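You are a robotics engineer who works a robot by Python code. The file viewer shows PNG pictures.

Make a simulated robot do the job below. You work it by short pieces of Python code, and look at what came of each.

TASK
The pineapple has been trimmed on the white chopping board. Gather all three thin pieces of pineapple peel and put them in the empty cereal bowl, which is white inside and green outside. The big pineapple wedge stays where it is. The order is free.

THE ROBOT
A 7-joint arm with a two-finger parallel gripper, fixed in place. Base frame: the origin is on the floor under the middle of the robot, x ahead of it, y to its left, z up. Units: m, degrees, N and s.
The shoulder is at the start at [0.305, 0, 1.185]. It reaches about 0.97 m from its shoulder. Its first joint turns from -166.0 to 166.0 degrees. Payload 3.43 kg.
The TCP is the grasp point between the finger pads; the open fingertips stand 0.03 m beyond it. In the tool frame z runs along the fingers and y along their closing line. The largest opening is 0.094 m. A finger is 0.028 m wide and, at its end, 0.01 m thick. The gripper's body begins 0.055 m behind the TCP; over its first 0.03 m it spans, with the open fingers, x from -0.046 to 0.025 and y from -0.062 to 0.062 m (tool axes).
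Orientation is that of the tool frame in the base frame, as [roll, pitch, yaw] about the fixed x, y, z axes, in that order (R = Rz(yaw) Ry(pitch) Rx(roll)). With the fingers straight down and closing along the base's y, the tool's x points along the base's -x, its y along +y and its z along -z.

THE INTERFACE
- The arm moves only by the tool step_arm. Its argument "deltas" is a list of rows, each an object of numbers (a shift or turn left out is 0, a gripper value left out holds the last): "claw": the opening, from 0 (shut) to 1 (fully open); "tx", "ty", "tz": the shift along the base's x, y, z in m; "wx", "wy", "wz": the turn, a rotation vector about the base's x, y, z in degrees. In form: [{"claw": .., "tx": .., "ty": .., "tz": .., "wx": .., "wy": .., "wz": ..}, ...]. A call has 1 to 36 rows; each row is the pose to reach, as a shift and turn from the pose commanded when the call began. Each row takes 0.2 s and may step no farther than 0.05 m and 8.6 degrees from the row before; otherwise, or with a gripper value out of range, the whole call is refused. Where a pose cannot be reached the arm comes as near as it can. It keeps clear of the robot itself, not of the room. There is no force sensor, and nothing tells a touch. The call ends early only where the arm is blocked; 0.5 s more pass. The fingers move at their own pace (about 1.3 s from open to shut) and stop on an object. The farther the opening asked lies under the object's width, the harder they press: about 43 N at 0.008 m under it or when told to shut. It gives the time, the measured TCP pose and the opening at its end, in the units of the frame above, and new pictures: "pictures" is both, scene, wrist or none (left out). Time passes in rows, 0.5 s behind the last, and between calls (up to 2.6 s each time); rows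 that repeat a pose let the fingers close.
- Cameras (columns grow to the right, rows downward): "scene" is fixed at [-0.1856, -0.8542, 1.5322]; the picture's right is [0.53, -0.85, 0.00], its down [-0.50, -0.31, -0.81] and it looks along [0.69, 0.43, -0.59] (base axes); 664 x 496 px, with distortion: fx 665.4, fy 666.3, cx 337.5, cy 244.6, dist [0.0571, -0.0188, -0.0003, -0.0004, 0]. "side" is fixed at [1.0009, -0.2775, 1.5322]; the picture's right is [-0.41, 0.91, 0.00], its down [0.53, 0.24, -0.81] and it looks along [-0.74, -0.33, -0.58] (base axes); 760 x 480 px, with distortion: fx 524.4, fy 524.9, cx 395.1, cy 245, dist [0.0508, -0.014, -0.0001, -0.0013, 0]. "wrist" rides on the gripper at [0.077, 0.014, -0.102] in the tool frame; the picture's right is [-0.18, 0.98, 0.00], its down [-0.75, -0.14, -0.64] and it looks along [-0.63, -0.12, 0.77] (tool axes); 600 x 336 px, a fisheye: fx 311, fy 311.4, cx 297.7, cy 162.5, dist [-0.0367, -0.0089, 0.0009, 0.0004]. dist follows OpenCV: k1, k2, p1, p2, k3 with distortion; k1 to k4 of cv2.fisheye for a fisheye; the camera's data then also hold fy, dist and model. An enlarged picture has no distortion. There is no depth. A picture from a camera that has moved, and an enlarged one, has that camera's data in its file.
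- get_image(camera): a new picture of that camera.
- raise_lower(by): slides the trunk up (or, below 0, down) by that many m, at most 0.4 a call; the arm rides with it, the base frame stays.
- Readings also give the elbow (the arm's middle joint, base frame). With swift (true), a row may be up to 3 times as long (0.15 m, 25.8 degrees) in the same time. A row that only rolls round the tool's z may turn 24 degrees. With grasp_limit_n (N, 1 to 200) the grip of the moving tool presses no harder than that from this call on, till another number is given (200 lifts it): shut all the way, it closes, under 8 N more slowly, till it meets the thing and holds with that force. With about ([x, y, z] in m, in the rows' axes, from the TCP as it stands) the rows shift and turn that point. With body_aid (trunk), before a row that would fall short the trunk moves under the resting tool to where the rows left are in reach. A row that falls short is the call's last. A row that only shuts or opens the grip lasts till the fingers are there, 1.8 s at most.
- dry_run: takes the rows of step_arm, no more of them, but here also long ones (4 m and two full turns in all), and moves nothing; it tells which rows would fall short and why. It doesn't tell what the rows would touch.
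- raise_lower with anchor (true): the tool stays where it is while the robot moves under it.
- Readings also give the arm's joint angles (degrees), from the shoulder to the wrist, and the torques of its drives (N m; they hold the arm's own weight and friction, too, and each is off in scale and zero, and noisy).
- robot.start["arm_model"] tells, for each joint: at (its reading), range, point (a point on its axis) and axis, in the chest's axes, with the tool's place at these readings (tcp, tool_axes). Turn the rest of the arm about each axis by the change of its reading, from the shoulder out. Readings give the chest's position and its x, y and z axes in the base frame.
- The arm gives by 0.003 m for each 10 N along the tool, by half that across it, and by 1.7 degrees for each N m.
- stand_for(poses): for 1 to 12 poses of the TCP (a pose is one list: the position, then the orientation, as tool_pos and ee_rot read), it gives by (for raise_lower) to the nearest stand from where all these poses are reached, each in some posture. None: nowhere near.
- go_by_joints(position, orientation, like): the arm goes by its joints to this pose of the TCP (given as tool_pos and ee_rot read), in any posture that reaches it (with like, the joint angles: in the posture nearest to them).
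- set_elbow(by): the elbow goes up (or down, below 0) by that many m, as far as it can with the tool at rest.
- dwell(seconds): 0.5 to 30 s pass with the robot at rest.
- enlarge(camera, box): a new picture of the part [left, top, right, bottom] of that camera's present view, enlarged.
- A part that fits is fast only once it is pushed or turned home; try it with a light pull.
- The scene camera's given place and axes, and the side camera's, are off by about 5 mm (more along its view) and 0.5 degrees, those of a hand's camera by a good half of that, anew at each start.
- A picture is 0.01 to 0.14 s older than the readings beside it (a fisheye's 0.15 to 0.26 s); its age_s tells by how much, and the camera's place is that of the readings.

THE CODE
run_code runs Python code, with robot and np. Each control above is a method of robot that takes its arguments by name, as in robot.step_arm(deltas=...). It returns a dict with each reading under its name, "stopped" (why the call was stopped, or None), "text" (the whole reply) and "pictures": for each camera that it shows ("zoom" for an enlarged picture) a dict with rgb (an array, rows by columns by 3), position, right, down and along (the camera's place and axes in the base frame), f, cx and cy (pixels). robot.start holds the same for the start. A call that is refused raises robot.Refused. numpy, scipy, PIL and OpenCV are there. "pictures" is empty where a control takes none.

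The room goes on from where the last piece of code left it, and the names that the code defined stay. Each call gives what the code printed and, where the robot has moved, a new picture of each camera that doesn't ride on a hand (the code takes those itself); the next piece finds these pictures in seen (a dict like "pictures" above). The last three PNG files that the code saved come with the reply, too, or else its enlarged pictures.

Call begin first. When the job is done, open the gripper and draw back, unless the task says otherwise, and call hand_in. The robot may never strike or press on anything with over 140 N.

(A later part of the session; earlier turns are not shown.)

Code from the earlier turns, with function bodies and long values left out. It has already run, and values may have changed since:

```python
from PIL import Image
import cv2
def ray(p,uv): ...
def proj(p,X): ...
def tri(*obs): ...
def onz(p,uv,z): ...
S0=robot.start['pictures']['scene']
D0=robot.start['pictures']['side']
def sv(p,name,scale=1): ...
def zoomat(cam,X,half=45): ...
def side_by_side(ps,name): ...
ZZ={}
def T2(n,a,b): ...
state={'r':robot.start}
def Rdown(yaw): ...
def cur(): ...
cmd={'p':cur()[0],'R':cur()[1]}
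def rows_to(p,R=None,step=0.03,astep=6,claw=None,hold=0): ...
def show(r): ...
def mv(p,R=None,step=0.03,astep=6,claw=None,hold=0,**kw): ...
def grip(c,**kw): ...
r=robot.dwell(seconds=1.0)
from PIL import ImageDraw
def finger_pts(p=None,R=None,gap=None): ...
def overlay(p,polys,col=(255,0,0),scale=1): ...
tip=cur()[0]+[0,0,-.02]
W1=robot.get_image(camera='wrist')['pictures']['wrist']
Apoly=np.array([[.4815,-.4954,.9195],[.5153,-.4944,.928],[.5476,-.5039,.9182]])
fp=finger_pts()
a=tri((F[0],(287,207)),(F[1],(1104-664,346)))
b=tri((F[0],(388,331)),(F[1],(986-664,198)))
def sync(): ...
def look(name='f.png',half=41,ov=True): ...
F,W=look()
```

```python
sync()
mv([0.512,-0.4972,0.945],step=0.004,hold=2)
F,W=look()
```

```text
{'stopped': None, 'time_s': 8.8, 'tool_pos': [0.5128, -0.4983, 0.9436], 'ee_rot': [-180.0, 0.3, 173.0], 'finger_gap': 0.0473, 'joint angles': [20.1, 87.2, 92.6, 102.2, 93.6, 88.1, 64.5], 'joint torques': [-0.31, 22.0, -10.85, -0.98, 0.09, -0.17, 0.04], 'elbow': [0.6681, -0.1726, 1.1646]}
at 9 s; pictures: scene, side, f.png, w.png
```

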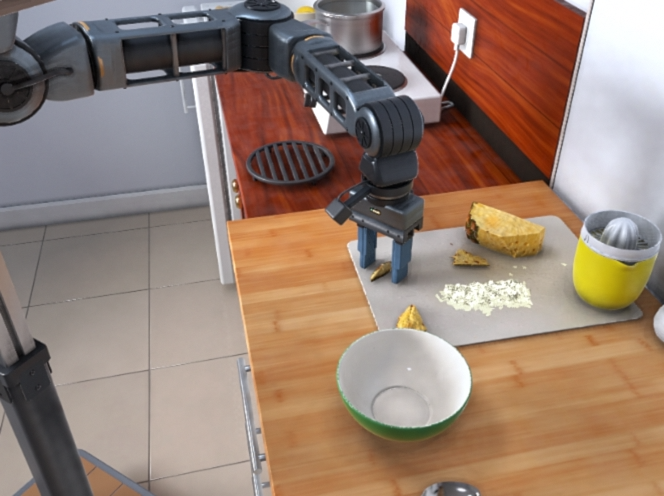

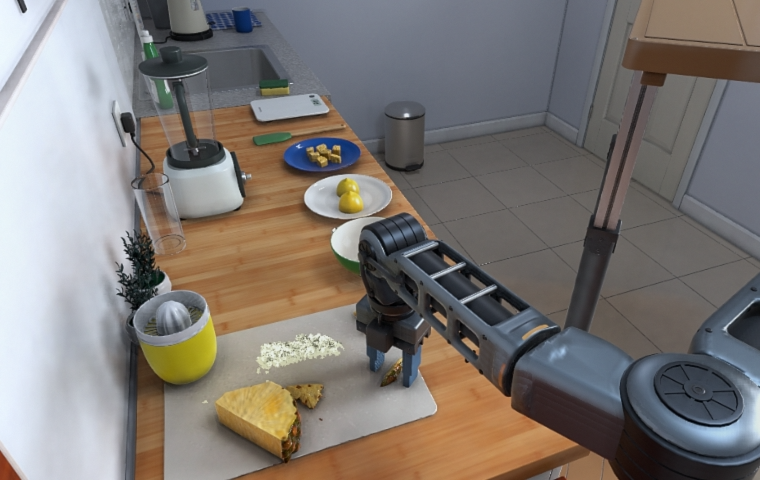

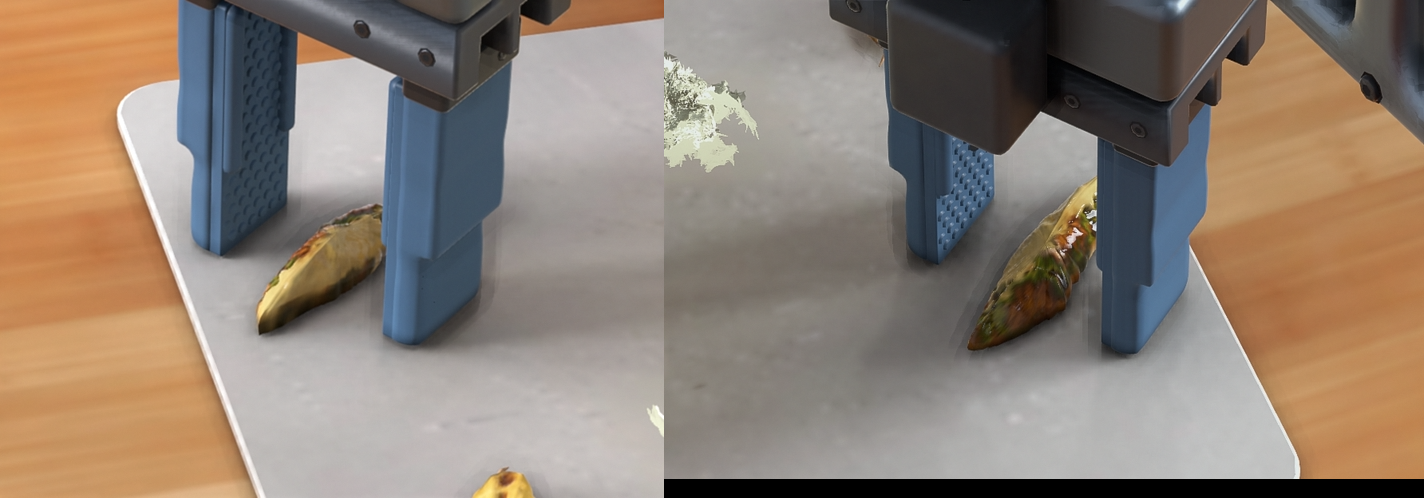

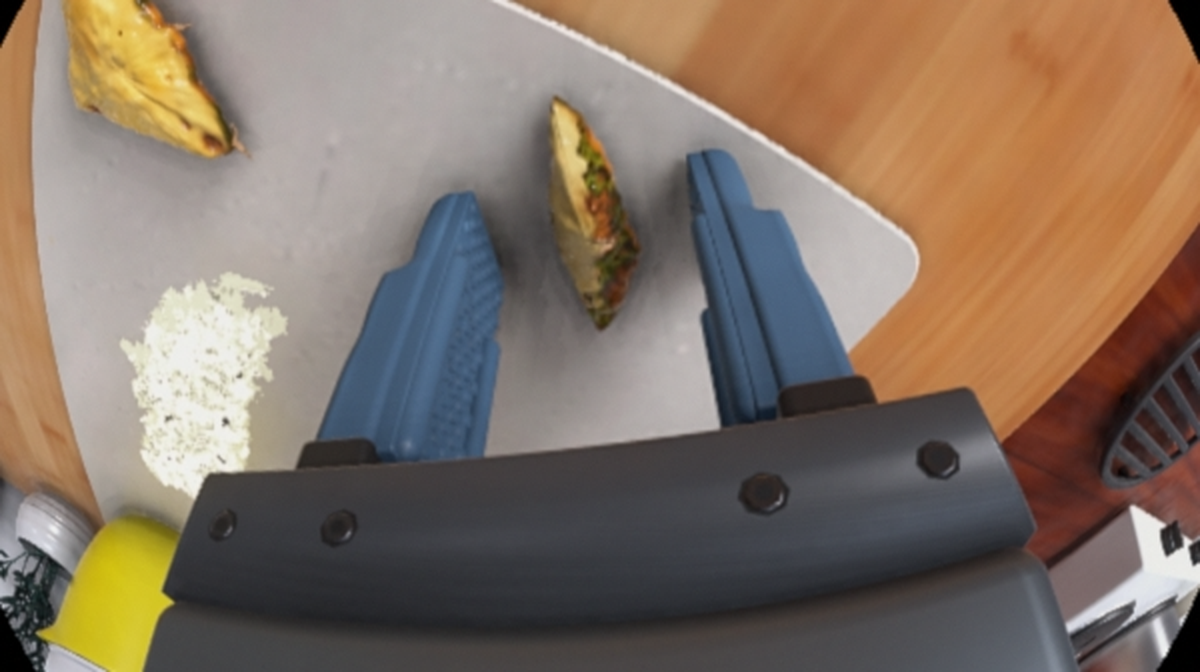

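```python
grip(0,grasp_limit_n=10)
r=robot.dwell(seconds=0.6);state['r']=r;show(r)
sync()
mv(cur()[0]+[0,0,0.04],step=0.012)
F,W=look()
```

```text
{'stopped': None, 'time_s': 11.4, 'tool_pos': [0.5129, -0.4986, 0.9436], 'ee_rot': [179.9, 0.1, 173.1], 'finger_gap': 0.0175, 'joint angles': [20.2, 87.2, 92.6, 102.1, 93.4, 88.1, 64.6], 'joint torques': [0.11, 20.87, -10.01, -0.2, -0.09, -0.14, 0.07], 'elbow': [0.6681, -0.1726, 1.1646]}
{'stopped': None, 'time_s': 12.0, 'tool_pos': [0.5127, -0.4986, 0.9436], 'ee_rot': [179.9, 0.1, 173.0], 'finger_gap': 0.0173, 'joint angles': [20.2, 87.2, 92.6, 102.1, 93.4, 88.2, 64.5], 'joint torques': [0.3, 21.9, -9.67, -0.32, -0.11, -0.2, 0.02], 'elbow': [0.6681, -0.1726, 1.1646]}
{'stopped': None, 'time_s': 13.2, 'tool_pos': [0.5131, -0.499, 0.9836], 'ee_rot': [179.9, 0.0, 173.0], 'finger_gap': 0.0173, 'joint angles': [20.1, 90.2, 89.6, 102.2, 89.7, 90.5, 64.7], 'joint torques': [0.09, 22.36, -10.74, -0.83, -0.02, -0.08, 0.13], 'elbow': [0.6692, -0.1763, 1.1897]}
at 13 s; pictures: scene, side, f.png, w.png
```

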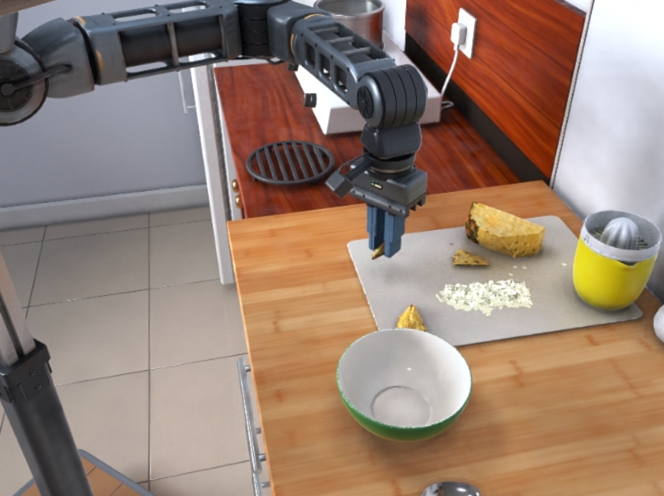

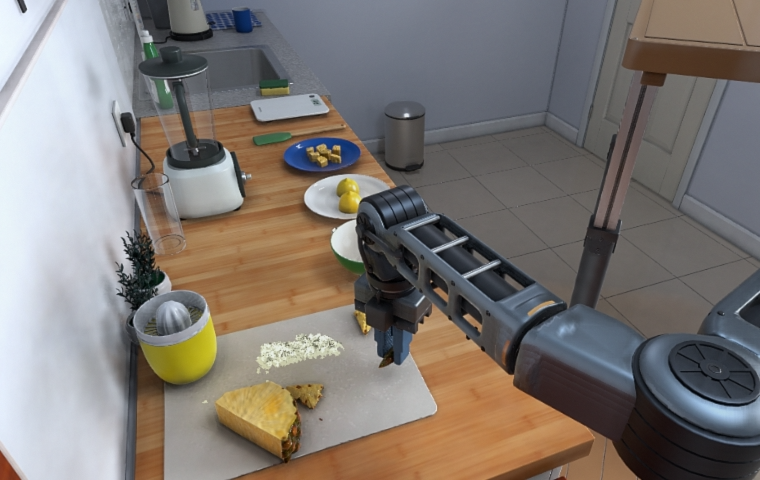

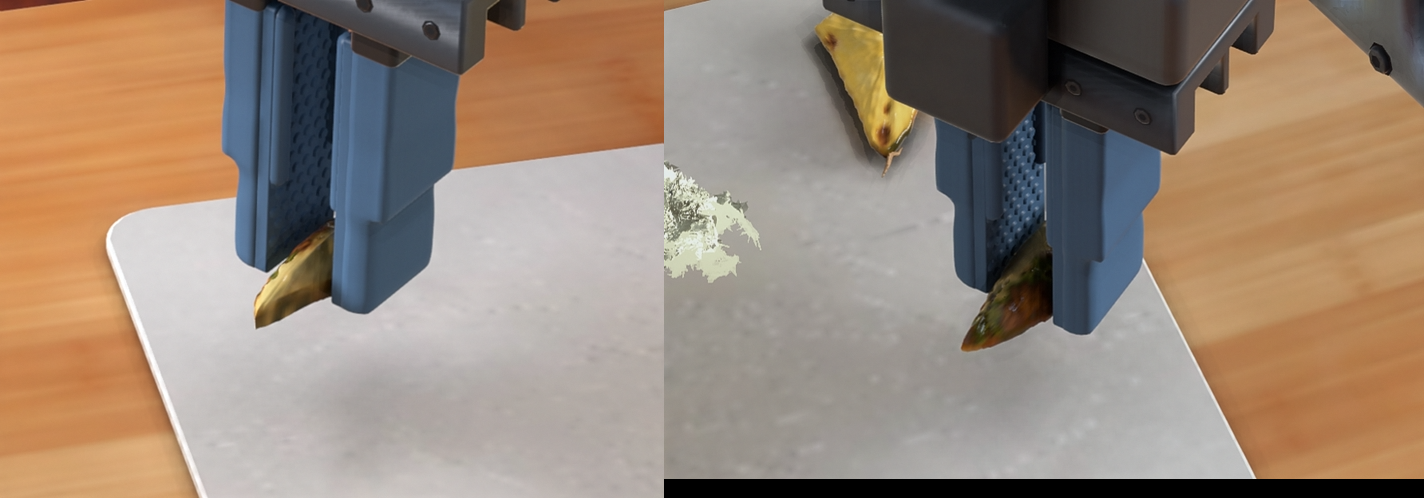

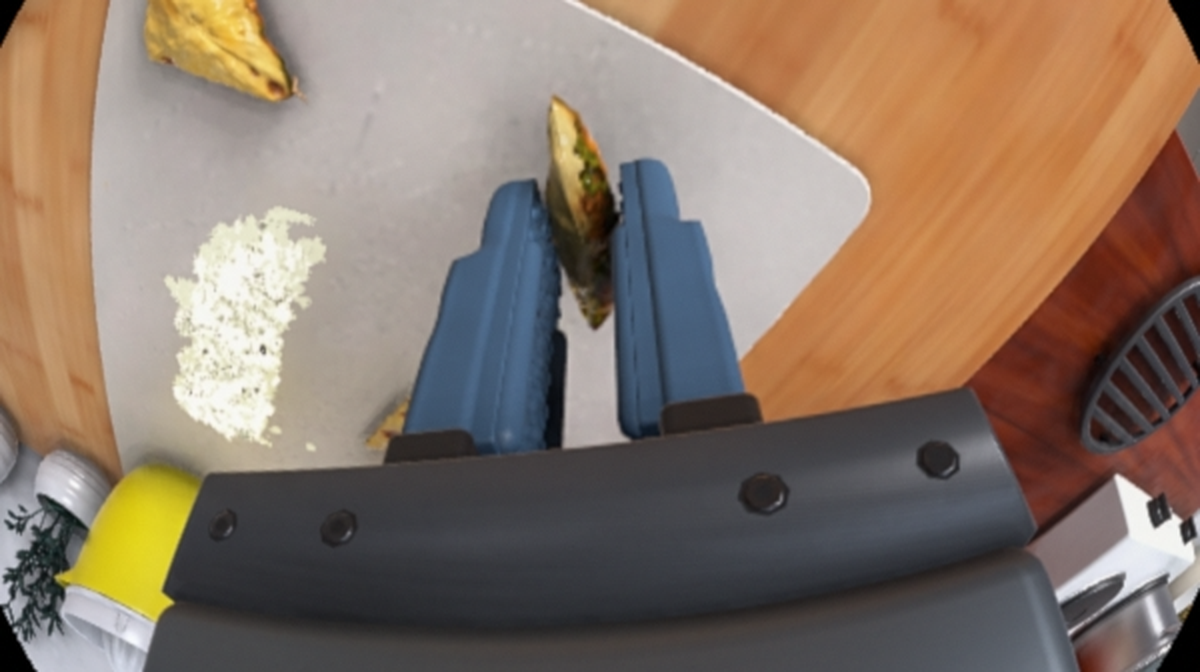

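```python
mv([0.513,-0.499,1.05],step=0.02)
mv([0.290,-0.643,1.05],step=0.025,hold=1)
F,W=look(half=70)
for z in (.912,.916,.92,.925): print(z,onz(S0,(402,406),z))
```

```text
{'stopped': None, 'time_s': 15.2, 'tool_pos': [0.5126, -0.4976, 1.05], 'ee_rot': [180.0, -0.1, 173.0], 'finger_gap': 0.0026, 'joint angles': [20.4, 93.6, 84.2, 101.5, 85.3, 95.0, 64.7], 'joint torques': [-0.8, 23.22, -11.24, -1.96, -0.01, -0.08, 0.08], 'elbow': [0.6658, -0.1776, 1.2254]}
{'stopped': None, 'time_s': 17.9, 'tool_pos': [0.2925, -0.6432, 1.0478], 'ee_rot': [180.0, 0.1, 173.1], 'finger_gap': 0.0, 'joint angles': [55.3, 95.0, 87.7, 76.8, 85.8, 93.5, 54.6], 'joint torques': [-1.02, 25.83, -10.2, -1.6, 0.13, -0.26, 0.03], 'elbow': [0.4978, -0.351, 1.2306]}
0.912 [ 0.3057 -0.6377  0.912 ]
0.916 [ 0.3025 -0.639   0.916 ]
0.92 [ 0.2994 -0.6404  0.92  ]
0.925 [ 0.2954 -0.6422  0.925 ]
at 18 s; pictures: scene, side, f.png, w.png
```

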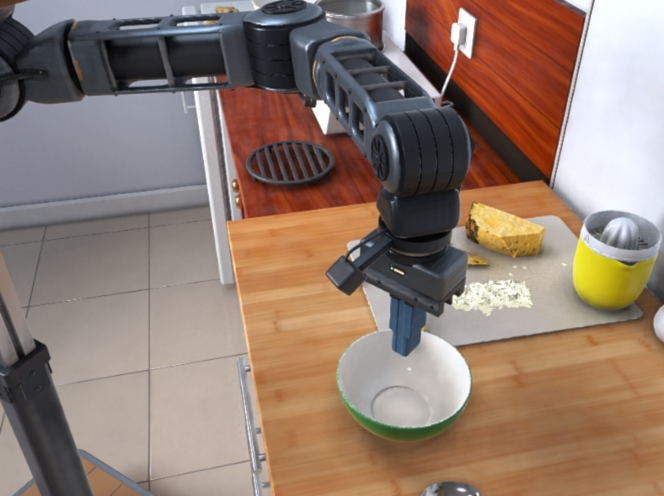

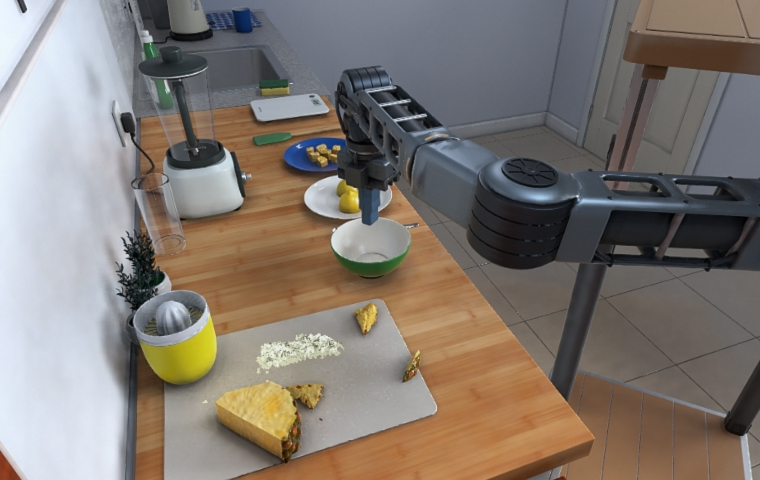

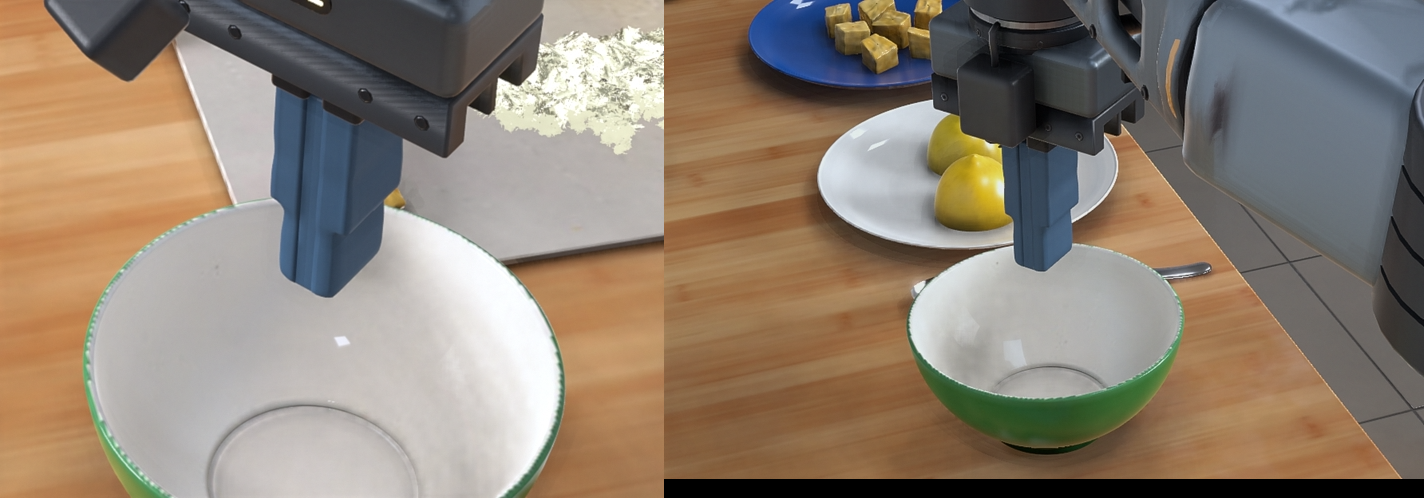

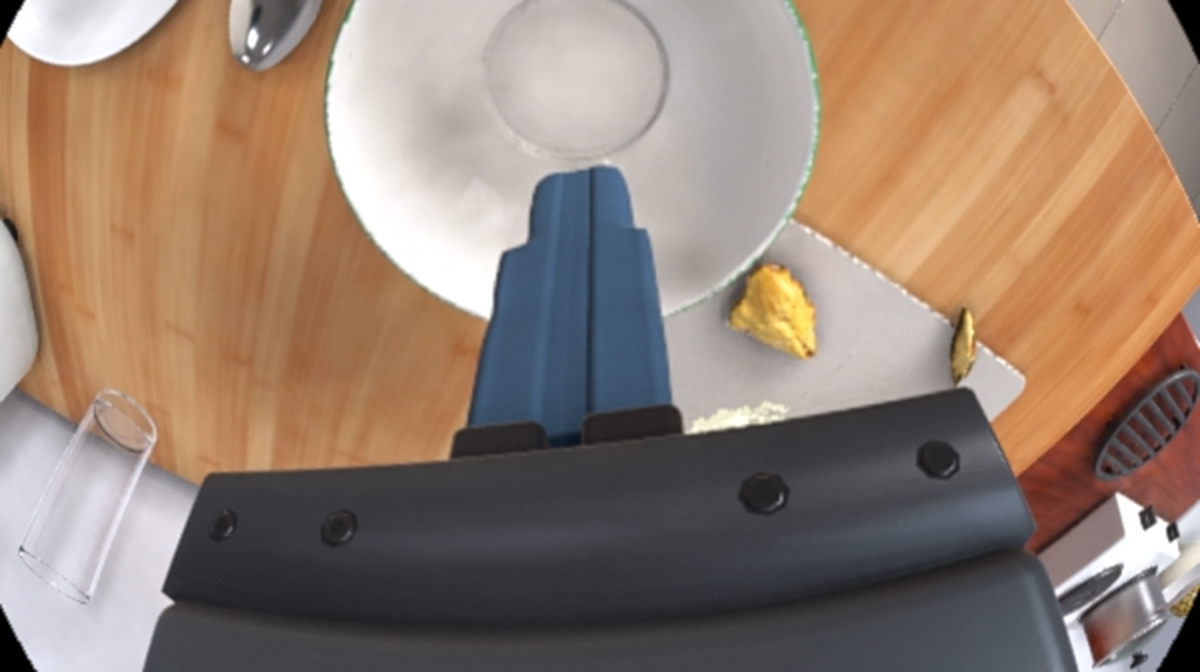

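```python
print(onz(D0,(412,366),.922))
PA=onz(D0,(412,366),.922)
sync()
mv([0.40,-0.56,1.10],step=0.03,claw=0.5)
mv([0.50,-0.47,1.06],step=0.03,hold=1)
ZZ['A']=[zoomat('scene',PA,41),zoomat('side',PA,40)]
side_by_side(ZZ['A'],'A.png')
W=robot.get_image(camera='wrist')['pictures']['wrist'];sv(W,'w.png',2)
```

```text
[ 0.4959 -0.4754  0.922 ]
{'stopped': None, 'time_s': 19.2, 'tool_pos': [0.3982, -0.558, 1.1031], 'ee_rot': [-180.0, -0.1, 173.0], 'finger_gap': 0.0474, 'joint angles': [36.5, 98.4, 81.8, 93.9, 81.1, 97.5, 55.4], 'joint torques': [0.44, 23.75, -10.69, -2.68, -0.03, -0.11, 0.09], 'elbow': [0.6032, -0.2696, 1.2568]}
!! time_s: 19.2
tool_pos: [0.3982, -0.558, 1.1031]
ee_rot: [-180.0, -0.1, 173.0]
finger_gap: 0.0474
joint angles: [36.5, 98.4, 81.8, 93.9, 81.1, 97.5, 55.4]
joint torques: [0.44, 23.75, -10.69, -2.68, -0.03, -0.11, 0.09]
elbow: [0.6032, -0.2696, 1.2568]
joints allow a turn about the tool's z of: [110.0, -230.0]
trunk travel left (down, up): [-0.309, 0.181]
chest position: [0.3065, -0.0015, 1.1911]
chest axes: [[1.0, -0.0004, -0.0014], [0.0004, 1.0, 0.0007], [0.0014, -0.0007, 1.0]]
{'stopped': None, 'time_s': 20.6, 'tool_pos': [0.4991, -0.4692, 1.064], 'ee_rot': [-180.0, 0.0, 173.0], 'finger_gap': 0.0474, 'joint angles': [17.8, 94.0, 82.1, 107.7, 83.8, 96.2, 60.9], 'joint torques': [0.57, 22.32, -10.36, -1.91, -0.01, -0.07, 0.08], 'elbow': [0.6727, -0.1592, 1.2269]}
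!! time_s: 20.6
tool_pos: [0.4991, -0.4692, 1.064]
ee_rot: [-180.0, 0.0, 173.0]
finger_gap: 0.0474
joint angles: [17.8, 94.0, 82.1, 107.7, 83.8, 96.2, 60.9]
joint torques: [0.57, 22.32, -10.36, -1.91, -0.01, -0.07, 0.08]
elbow: [0.6727, -0.1592, 1.2269]
joints allow a turn about the tool's z of: [110.0, -230.0]
trunk travel left (down, up): [-0.309, 0.181]
chest position: [0.306, -0.001, 1.1914]
chest axes: [[1.0, -0.0004, -0.0015], [0.0004, 1.0, 0.0005], [0.0015, -0.0005, 1.0]]
at 21 s; pictures: scene, side, A.png, w.png
```

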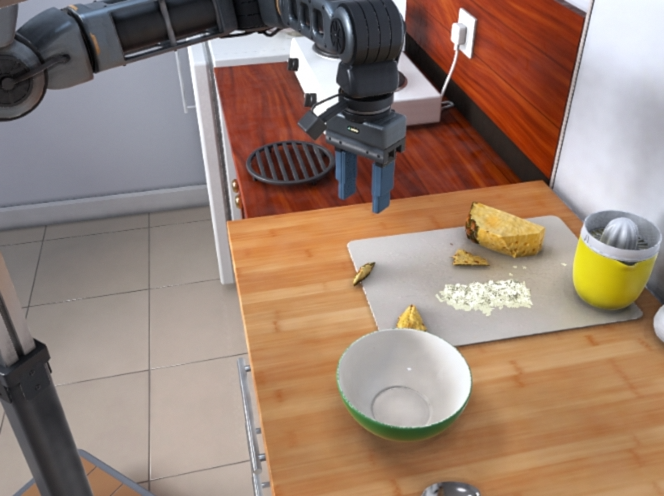

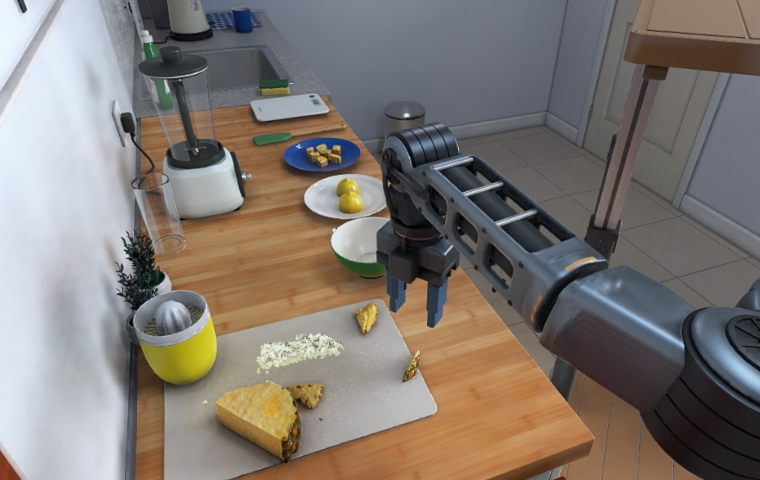

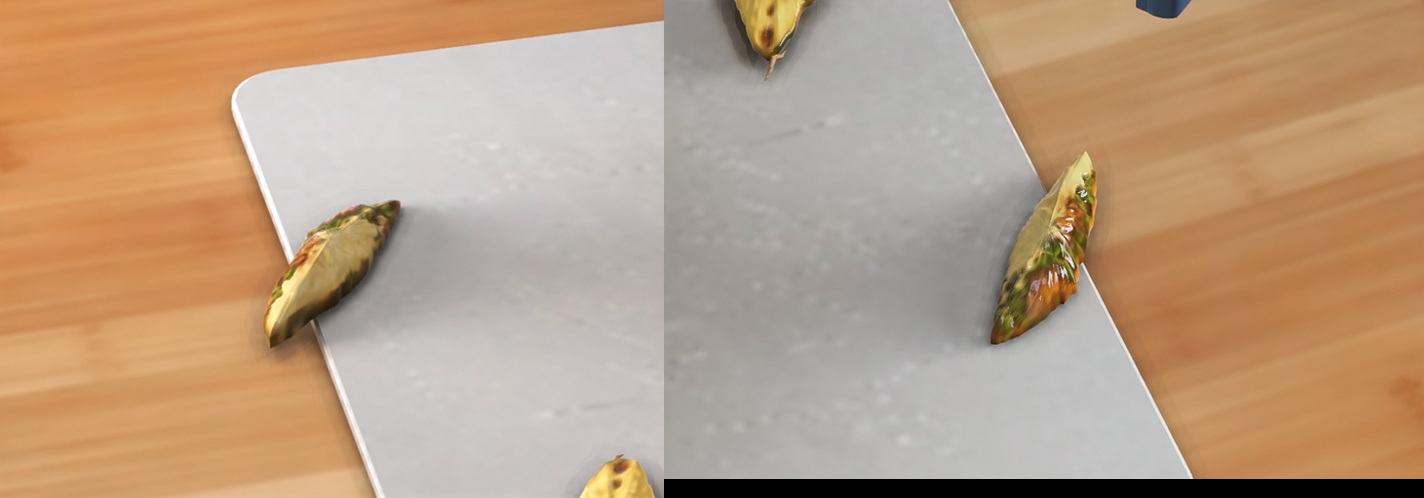

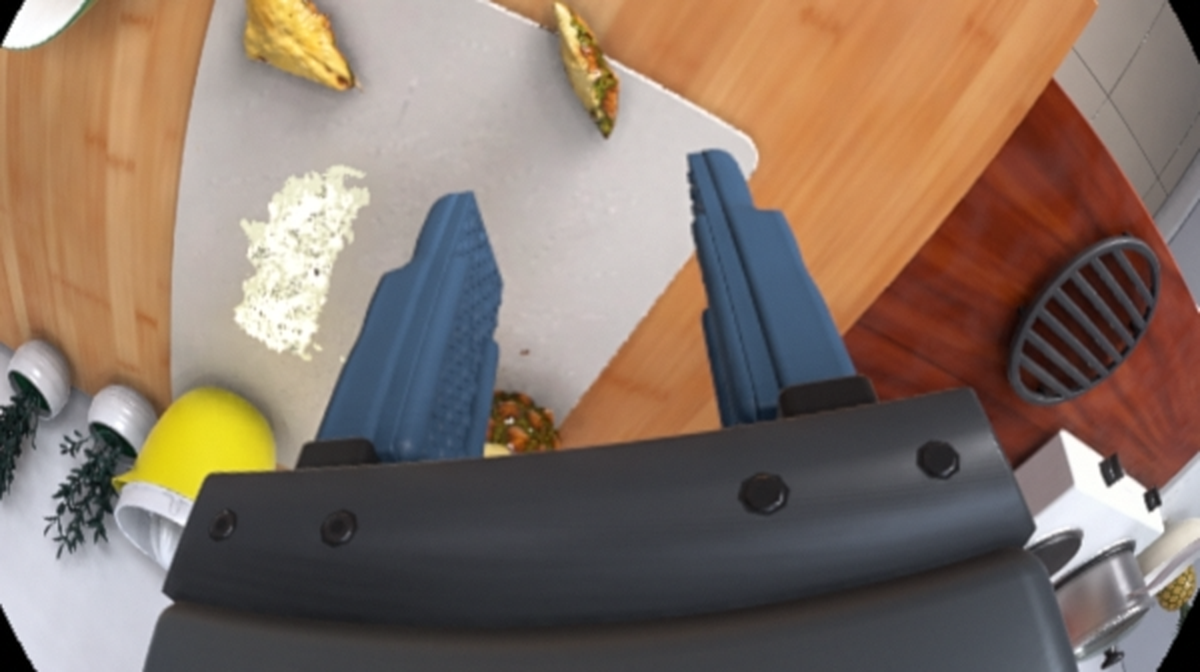

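```python
print('A tips',T2('A',(271,347),(1086,152)),T2('A',(399,203),(992,343)))
print('A ridge',T2('A',(325,234),(1049,228)))
from scipy import ndimage as ndi
def ortho(p,x0,x1,y0,y1,z,res=0.0003):
    xs=np.arange(x0,x1,res);ys=np.arange(y1,y0,-res)
    X,Y=np.meshgrid(xs,ys)
    uv=proj(p,np.c_[X.ravel(),Y.ravel(),np.full(X.size,z)]).astype(np.float32)
    return cv2.remap(p['rgb'],uv[:,0].reshape(X.shape),uv[:,1].reshape(X.shape),cv2.INTER_LINEAR)
def bp(im):
    g=im.astype(float).mean(2);return ndi.gaussian_filter(g,2)-ndi.gaussian_filter(g,10)
def sweep(ps,box,zs):
    best=[]
    for z in zs:
        a=bp(ortho(ps[0],*box,z));b=bp(ortho(ps[1],*box,z))
        res=cv2.matchTemplate(a.astype(np.float32),b[8:-8,8:-8].astype(np.float32),cv2.TM_CCOEFF_NORMED)
        i=np.unravel_index(res.argmax(),res.shape)
        best.append((round(z,4),round(float(res[8,8]),2),round(float(res.max()),2),(int(i[0]-8),int(i[1]-8))))
    return best
for b in sweep(ZZ['A'],(0.47,0.53,-0.55,-0.505),np.arange(.911,.920,.001)):print(b)
o=[ortho(p,.43,.58,-.57,-.42,.917) for p in ZZ['A']]+[ortho(W,.43,.58,-.57,-.42,.914)]
Image.fromarray(np.concatenate(o,1)).save('o.png')
```

```text
A tips (array([ 0.4596, -0.4792,  0.9192]), [0.0001, 0.0001]) (array([ 0.5268, -0.4768,  0.9181]), [0.0003, 0.0003])
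A ridge (array([ 0.4948, -0.4743,  0.9282]), [0.001, 0.001])
(np.float64(0.911), 0.06, 0.08, (-2, 2))
(np.float64(0.912), 0.02, 0.08, (1, -4))
(np.float64(0.913), -0.08, 0.07, (5, -8))
(np.float64(0.914), -0.03, 0.02, (-8, -8))
(np.float64(0.915), -0.1, 0.53, (-8, 8))
(np.float64(0.916), 0.15, 0.83, (-5, 6))
(np.float64(0.917), 0.76, 0.84, (-2, -1))
(np.float64(0.918), 0.22, 0.85, (1, -7))
(np.float64(0.919), -0.04, 0.42, (4, -8))
(np.float64(0.92), 0.03, 0.07, (-8, -1))
at 21 s; pictures: o.png
```

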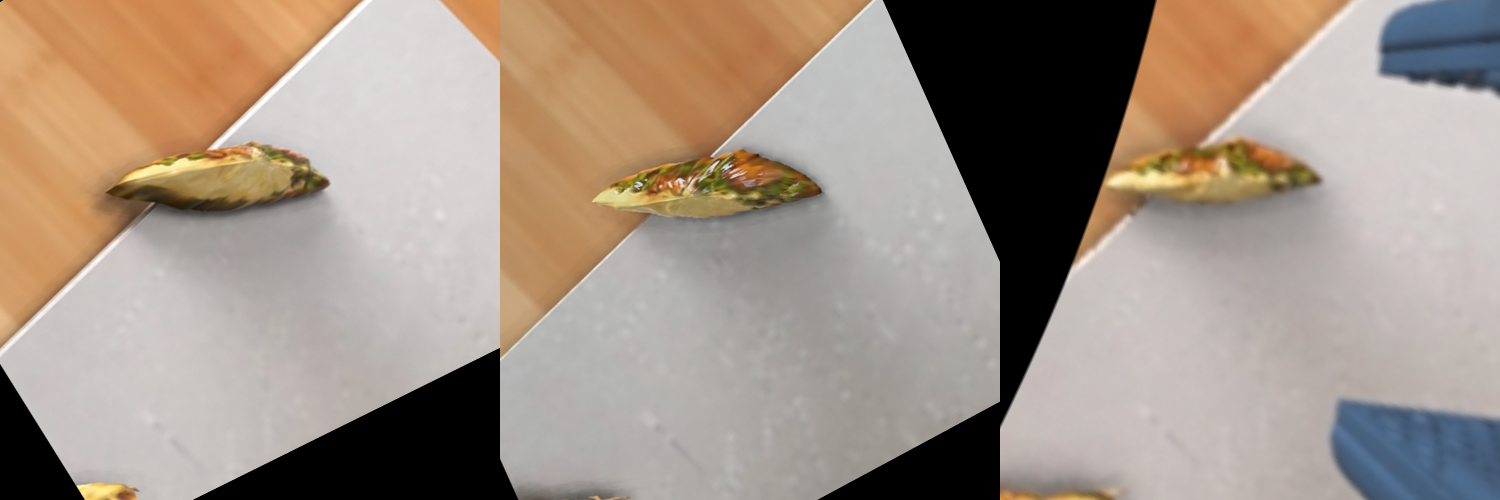

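```python
def mv(p,R=None,step=0.03,astep=6,claw=None,hold=0,quiet=False,**kw):
    rows,R=rows_to(p,R,step,astep,claw,hold)
    r=robot.step_arm(deltas=rows,**kw);state['r']=r
    cmd['p']=np.array(p,float);cmd['R']=R
    print('t',r['time_s'],'aim',np.round(cmd['p'],4),'got',r['tool_pos'],r['ee_rot'],'gap',r['finger_gap'],'tq',r['joint torques'][:6],'chest',r.get('chest position'),r['stopped'] or '')
    return r
sync()
mv([0.494,-0.4755,0.975],Rdown(2.5),step=0.025,claw=0.40,hold=2)
sync()
mv([0.494,-0.4755,0.952],step=0.01,hold=2)
sync()
mv([0.494,-0.4755,0.947],step=0.003,hold=2)
for z in (0.9455,0.944,0.9425,0.941):
    mv([0.494,-0.4755,z],hold=2)
F,W=look()
```

```text
t 21.9 aim [ 0.494  -0.4755  0.975 ] got [0.4916, -0.4737, 0.9738] [179.9, 0.2, -177.5] gap 0.0383 tq [-0.81, 22.31, -10.84, -0.76, 0.1, -0.21] chest [0.306, -0.001, 1.1914] 
t 23.1 aim [ 0.494  -0.4755  0.952 ] got [0.4953, -0.4763, 0.951] [179.9, 0.2, -177.5] gap 0.0383 tq [-0.55, 21.11, -10.52, -0.78, 0.11, -0.17] chest [0.306, -0.001, 1.1914] 
t 24.0 aim [ 0.494  -0.4755  0.947 ] got [0.4945, -0.4765, 0.9475] [179.9, 0.2, -177.5] gap 0.0383 tq [-0.44, 21.25, -10.51, -0.36, 0.1, -0.25] chest [0.306, -0.001, 1.1914] 
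t 24.7 aim [ 0.494  -0.4755  0.9455] got [0.4943, -0.4757, 0.9483] [179.9, 0.2, -177.5] gap 0.0383 tq [-0.43, 21.67, -10.62, -0.51, 0.05, -0.16] chest [0.306, -0.001, 1.1914] 
t 25.4 aim [ 0.494  -0.4755  0.944 ] got [0.494, -0.4765, 0.944] [179.9, 0.2, -177.5] gap 0.0383 tq [0.16, 20.93, -10.32, 0.3, 0.06, -0.16] chest [0.306, -0.001, 1.1914] 
t 26.1 aim [ 0.494  -0.4755  0.9425] got [0.4937, -0.4766, 0.9438] [-180.0, 0.2, -177.5] gap 0.0381 tq [0.27, 20.46, -9.1, -0.58, -0.05, -0.34] chest [0.3059, -0.0008, 1.1914] 
t 26.8 aim [ 0.494  -0.4755  0.941 ] got [0.4936, -0.4766, 0.9438] [-180.0, 0.2, -177.5] gap 0.0381 tq [0.7, 19.31, -8.51, -0.5, -0.05, -0.53] chest [0.3059, -0.0007, 1.1915]
at 27 s; pictures: scene, side, f.png, w.png
```

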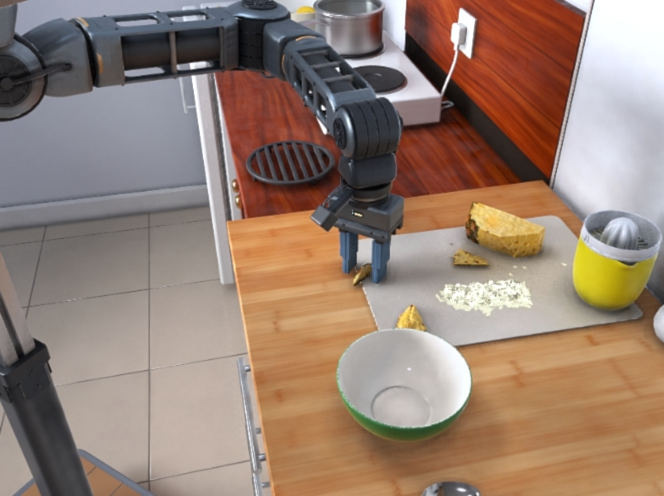

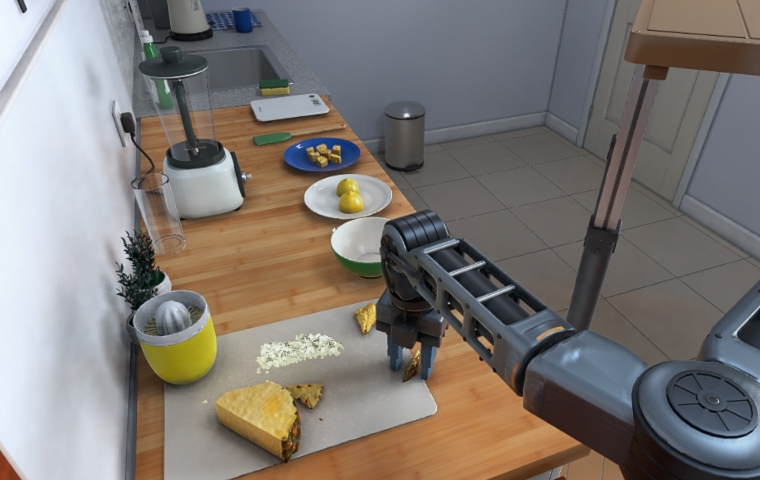

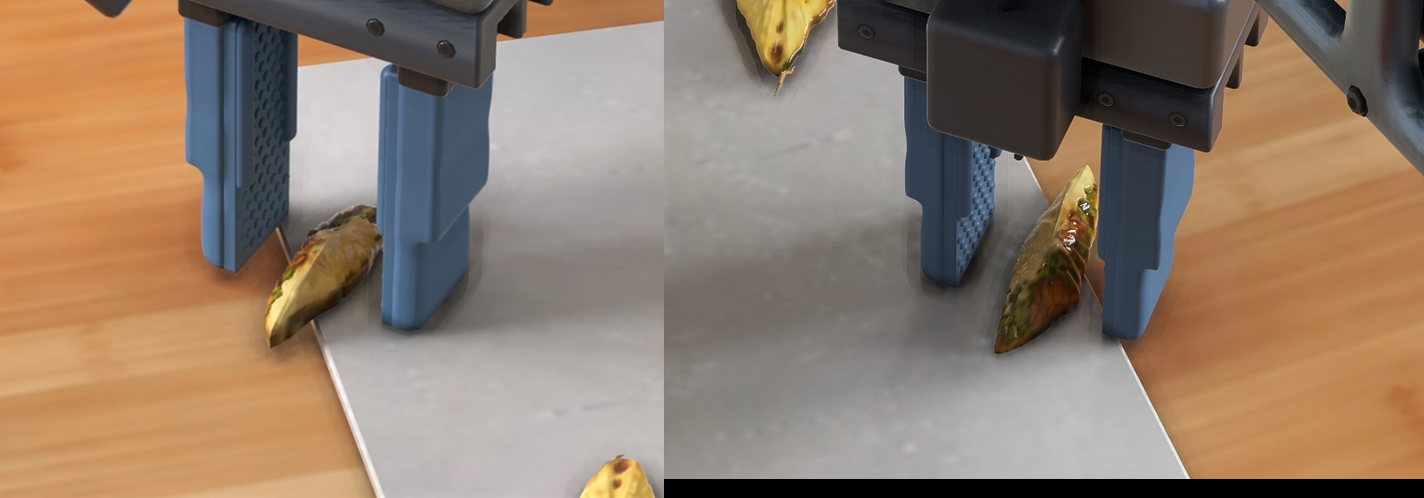

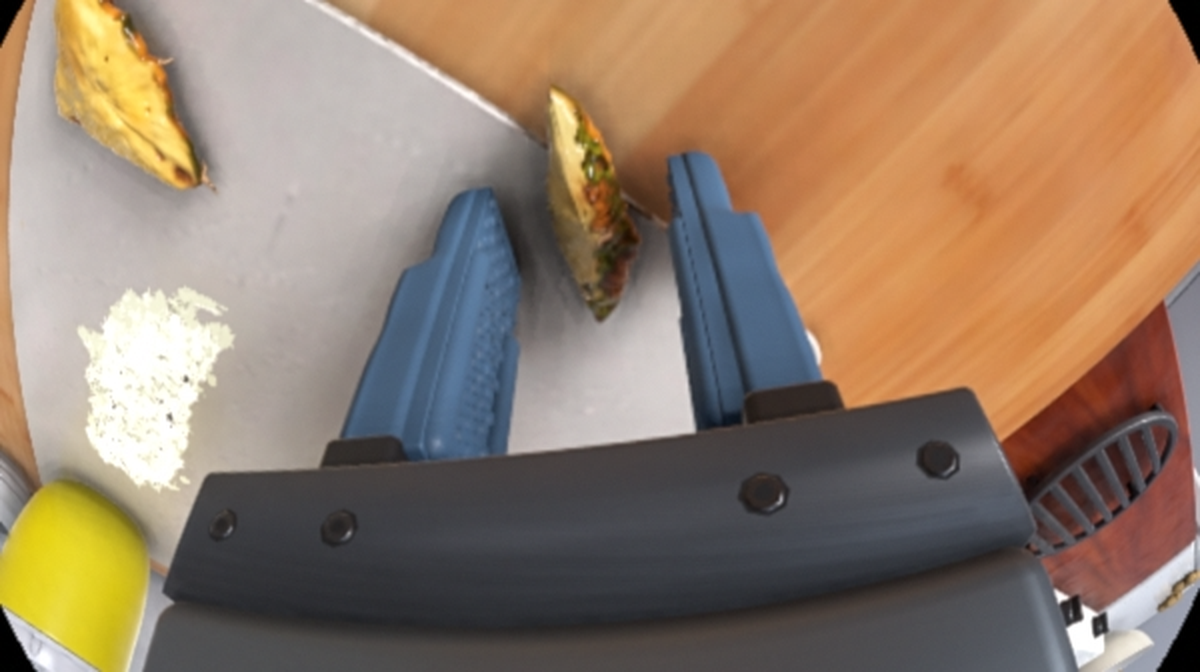

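```python
mv([0.494,-0.4755,0.943],hold=1)
grip(0,grasp_limit_n=4)
for i in range(3):
    r=robot.dwell(seconds=0.6);state['r']=r;print(r['time_s'],r['finger_gap'],r['tool_pos'])
def tipzoom(half=25):
    tip=cur()[0]+[0,0,-.024]
    return [zoomat('scene',tip,half),zoomat('side',tip,half)]
side_by_side(tipzoom(),'g0.png')
mv([0.494,-0.4755,0.954],step=0.004)
side_by_side(tipzoom(),'g1.png')
for i in range(6):
    r=robot.dwell(seconds=1.0);state['r']=r;print(r['time_s'],r['finger_gap'],r['tool_pos'])
side_by_side(tipzoom(),'g2.png')
```

```text
t 27.5 aim [ 0.494  -0.4755  0.943 ] got [0.4931, -0.4771, 0.9439] [179.9, 0.2, -177.5] gap 0.0383 tq [0.42, 20.88, -9.88, -0.46, 0.05, -0.34] chest [0.3059, -0.0009, 1.1913] 
{'stopped': None, 'time_s': 29.6, 'tool_pos': [0.493, -0.4772, 0.944], 'ee_rot': [180.0, -0.1, -177.5], 'finger_gap': 0.0184, 'joint angles': [18.7, 86.2, 92.3, 107.7, 94.4, 88.9, 51.1], 'joint torques': [0.03, 20.62, -9.53, -0.34, -0.05, -0.32, 0.08], 'elbow': [0.6699, -0.1628, 1.16]}
30.2 0.0183 [0.4929, -0.4773, 0.9439]
30.8 0.0183 [0.4929, -0.4773, 0.9439]
31.4 0.0183 [0.4929, -0.4774, 0.9439]
t 32.4 aim [ 0.494  -0.4755  0.954 ] got [0.494, -0.4784, 0.955] [180.0, -0.1, -177.5] gap 0.0183 tq [0.16, 21.75, -10.76, -0.6, 0.02, -0.03] chest [0.3066, -0.0008, 1.188] 
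33.4 0.0183 [0.4941, -0.4784, 0.955]
34.4 0.0183 [0.4941, -0.4784, 0.955]
35.4 0.0183 [0.4941, -0.4784, 0.955]
36.4 0.0183 [0.4941, -0.4784, 0.955]
37.4 0.0183 [0.4941, -0.4784, 0.955]
38.4 0.0183 [0.4941, -0.4784, 0.955]
at 38 s; pictures: scene, side, g0.png, g1.png, g2.png
```

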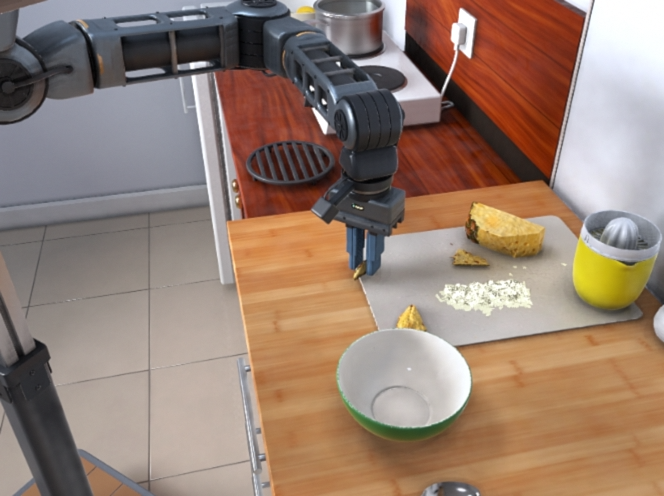

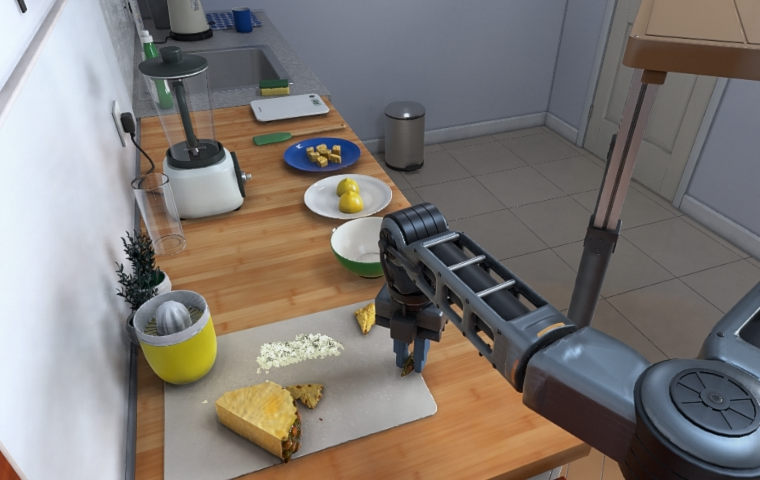

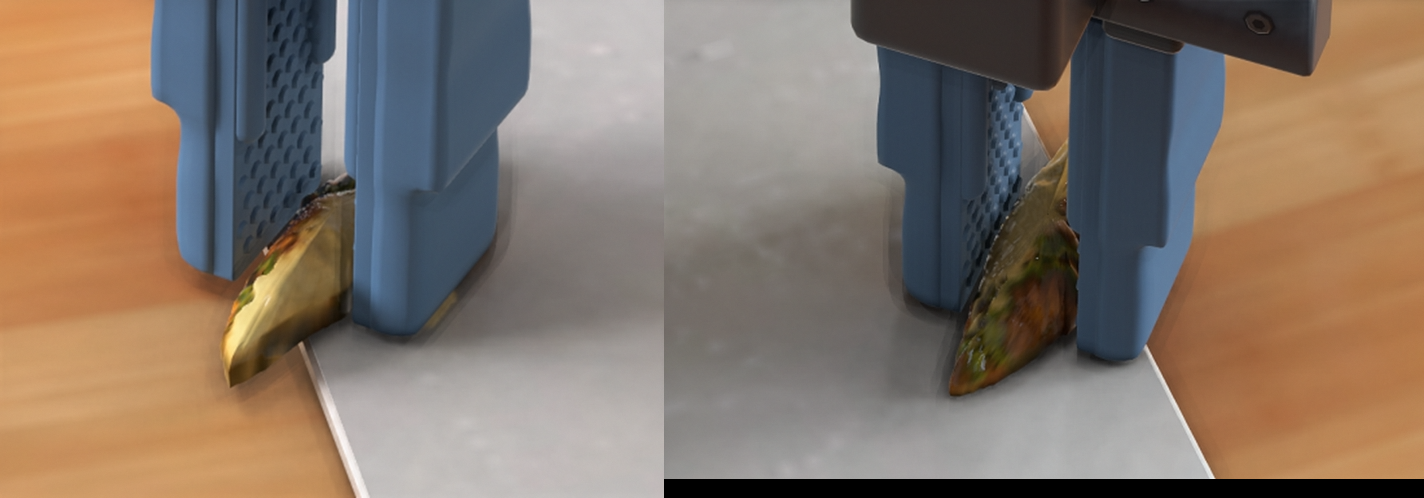

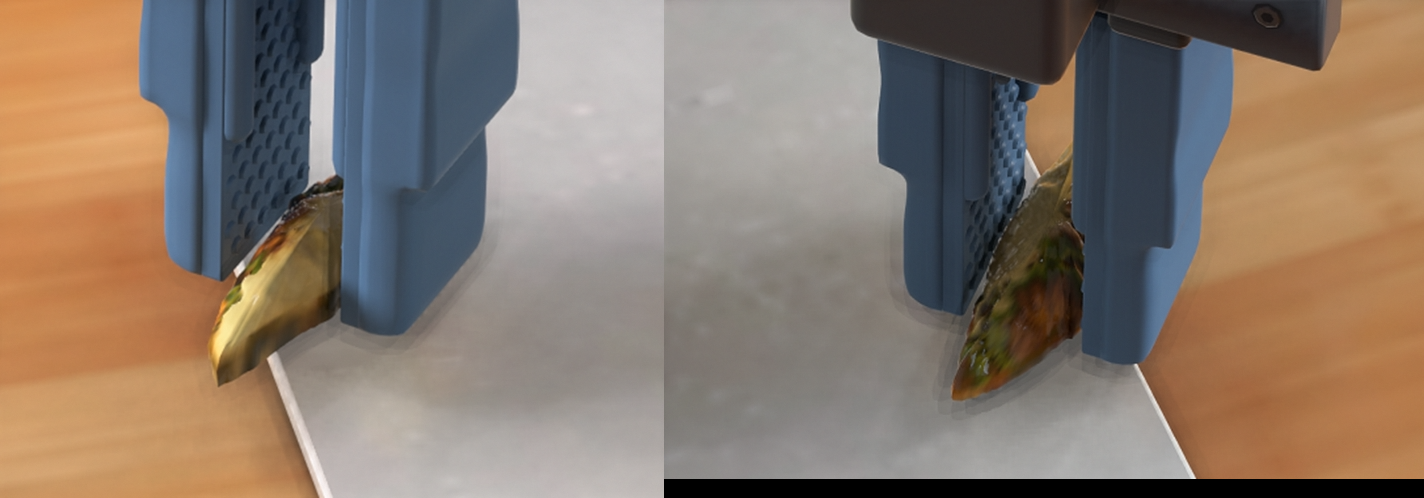

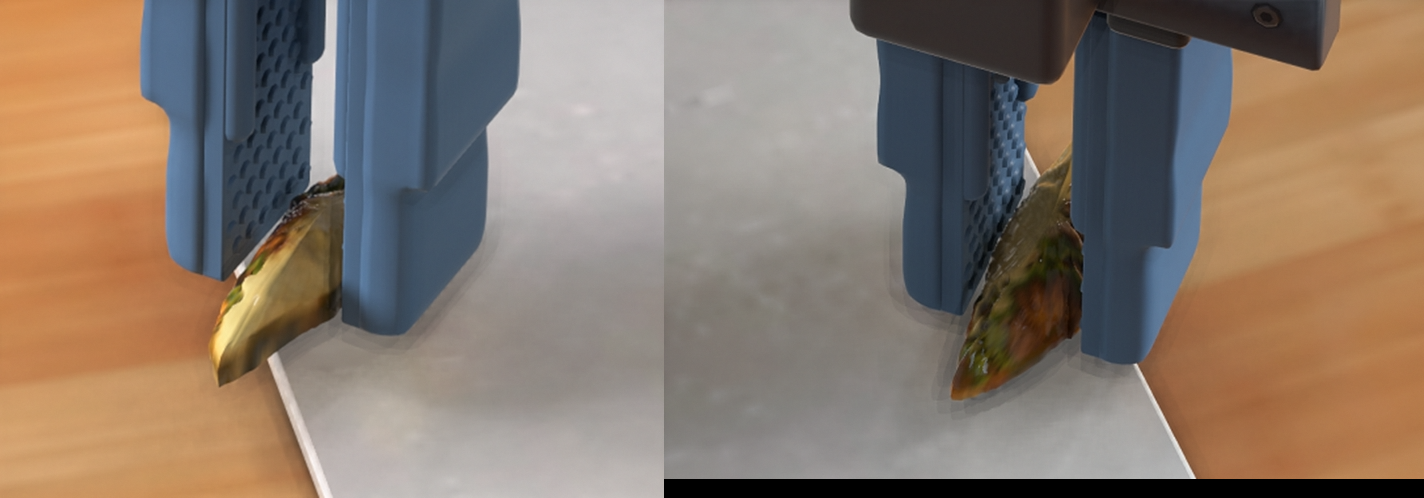

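```python
def smooth(p,R=None,v=0.06,**kw):
    p0,R0=cmd['p'],cmd['R']
    if R is None:R=R0
    d=np.array(p)-p0;rv=(R*R0.inv()).as_rotvec(degrees=True)
    n=int(min(36,max(3,np.ceil(np.linalg.norm(d)/v/0.2),np.ceil(np.linalg.norm(rv)/4))))
    rows=[]
    for i in range(1,n+1):
        s=0.5-0.5*np.cos(np.pi*i/n)
        rows.append(dict(tx=float(d[0]*s),ty=float(d[1]*s),tz=float(d[2]*s),wx=float(rv[0]*s),wy=float(rv[1]*s),wz=float(rv[2]*s)))
    r=robot.step_arm(deltas=rows,**kw);state['r']=r
    cmd['p']=np.array(p,float);cmd['R']=R
    print('t',r['time_s'],'aim',np.round(cmd['p'],4),'got',r['tool_pos'],r['ee_rot'],'gap',r['finger_gap'],'tq',r['joint torques'][:6],r['stopped'] or '')
    return r
def carry(pts,g0,R=None,v=0.05):
    for p in pts:
        r=smooth(p,R=R,v=v)
        if r['finger_gap']<g0-0.004 or r['stopped']:
            print('LOST or stopped');return False
    return True
sync()
ok=carry([[0.49,-0.482,0.967],[0.40,-0.545,0.97],[0.385,-0.56,1.026],[0.290,-0.643,1.026],[0.290,-0.643,0.975]],0.0183)
F,W=look(half=60)
```

```text
t 39.5 aim [ 0.49  -0.482  0.967] got [0.4905, -0.481, 0.9667] [180.0, -0.1, -177.5] gap 0.0183 tq [-0.67, 22.0, -10.64, -1.04, 0.0, -0.16] 
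t 41.9 aim [ 0.4   -0.545  0.97 ] got [0.4004, -0.5441, 0.9697] [179.9, -0.1, -177.5] gap 0.0183 tq [-0.64, 22.64, -10.47, -0.33, 0.2, -0.22] 
t 43.6 aim [ 0.385 -0.56   1.026] got [0.384, -0.5581, 1.0274] [179.9, -0.1, -177.5] gap 0.0183 tq [-0.98, 22.69, -11.04, -1.14, 0.06, -0.26] 
t 46.6 aim [ 0.29  -0.643  1.026] got [0.2902, -0.6409, 1.0255] [179.9, -0.1, -177.5] gap 0.0183 tq [-0.65, 25.7, -10.45, -1.01, 0.17, -0.19] 
t 48.3 aim [ 0.29  -0.643  0.975] got [0.2888, -0.6426, 0.9739] [179.9, -0.1, -177.5] gap 0.0183 tq [-0.63, 26.06, -9.82, -0.78, 0.15, -0.26]
at 48 s; pictures: scene, side, f.png, w.png
```

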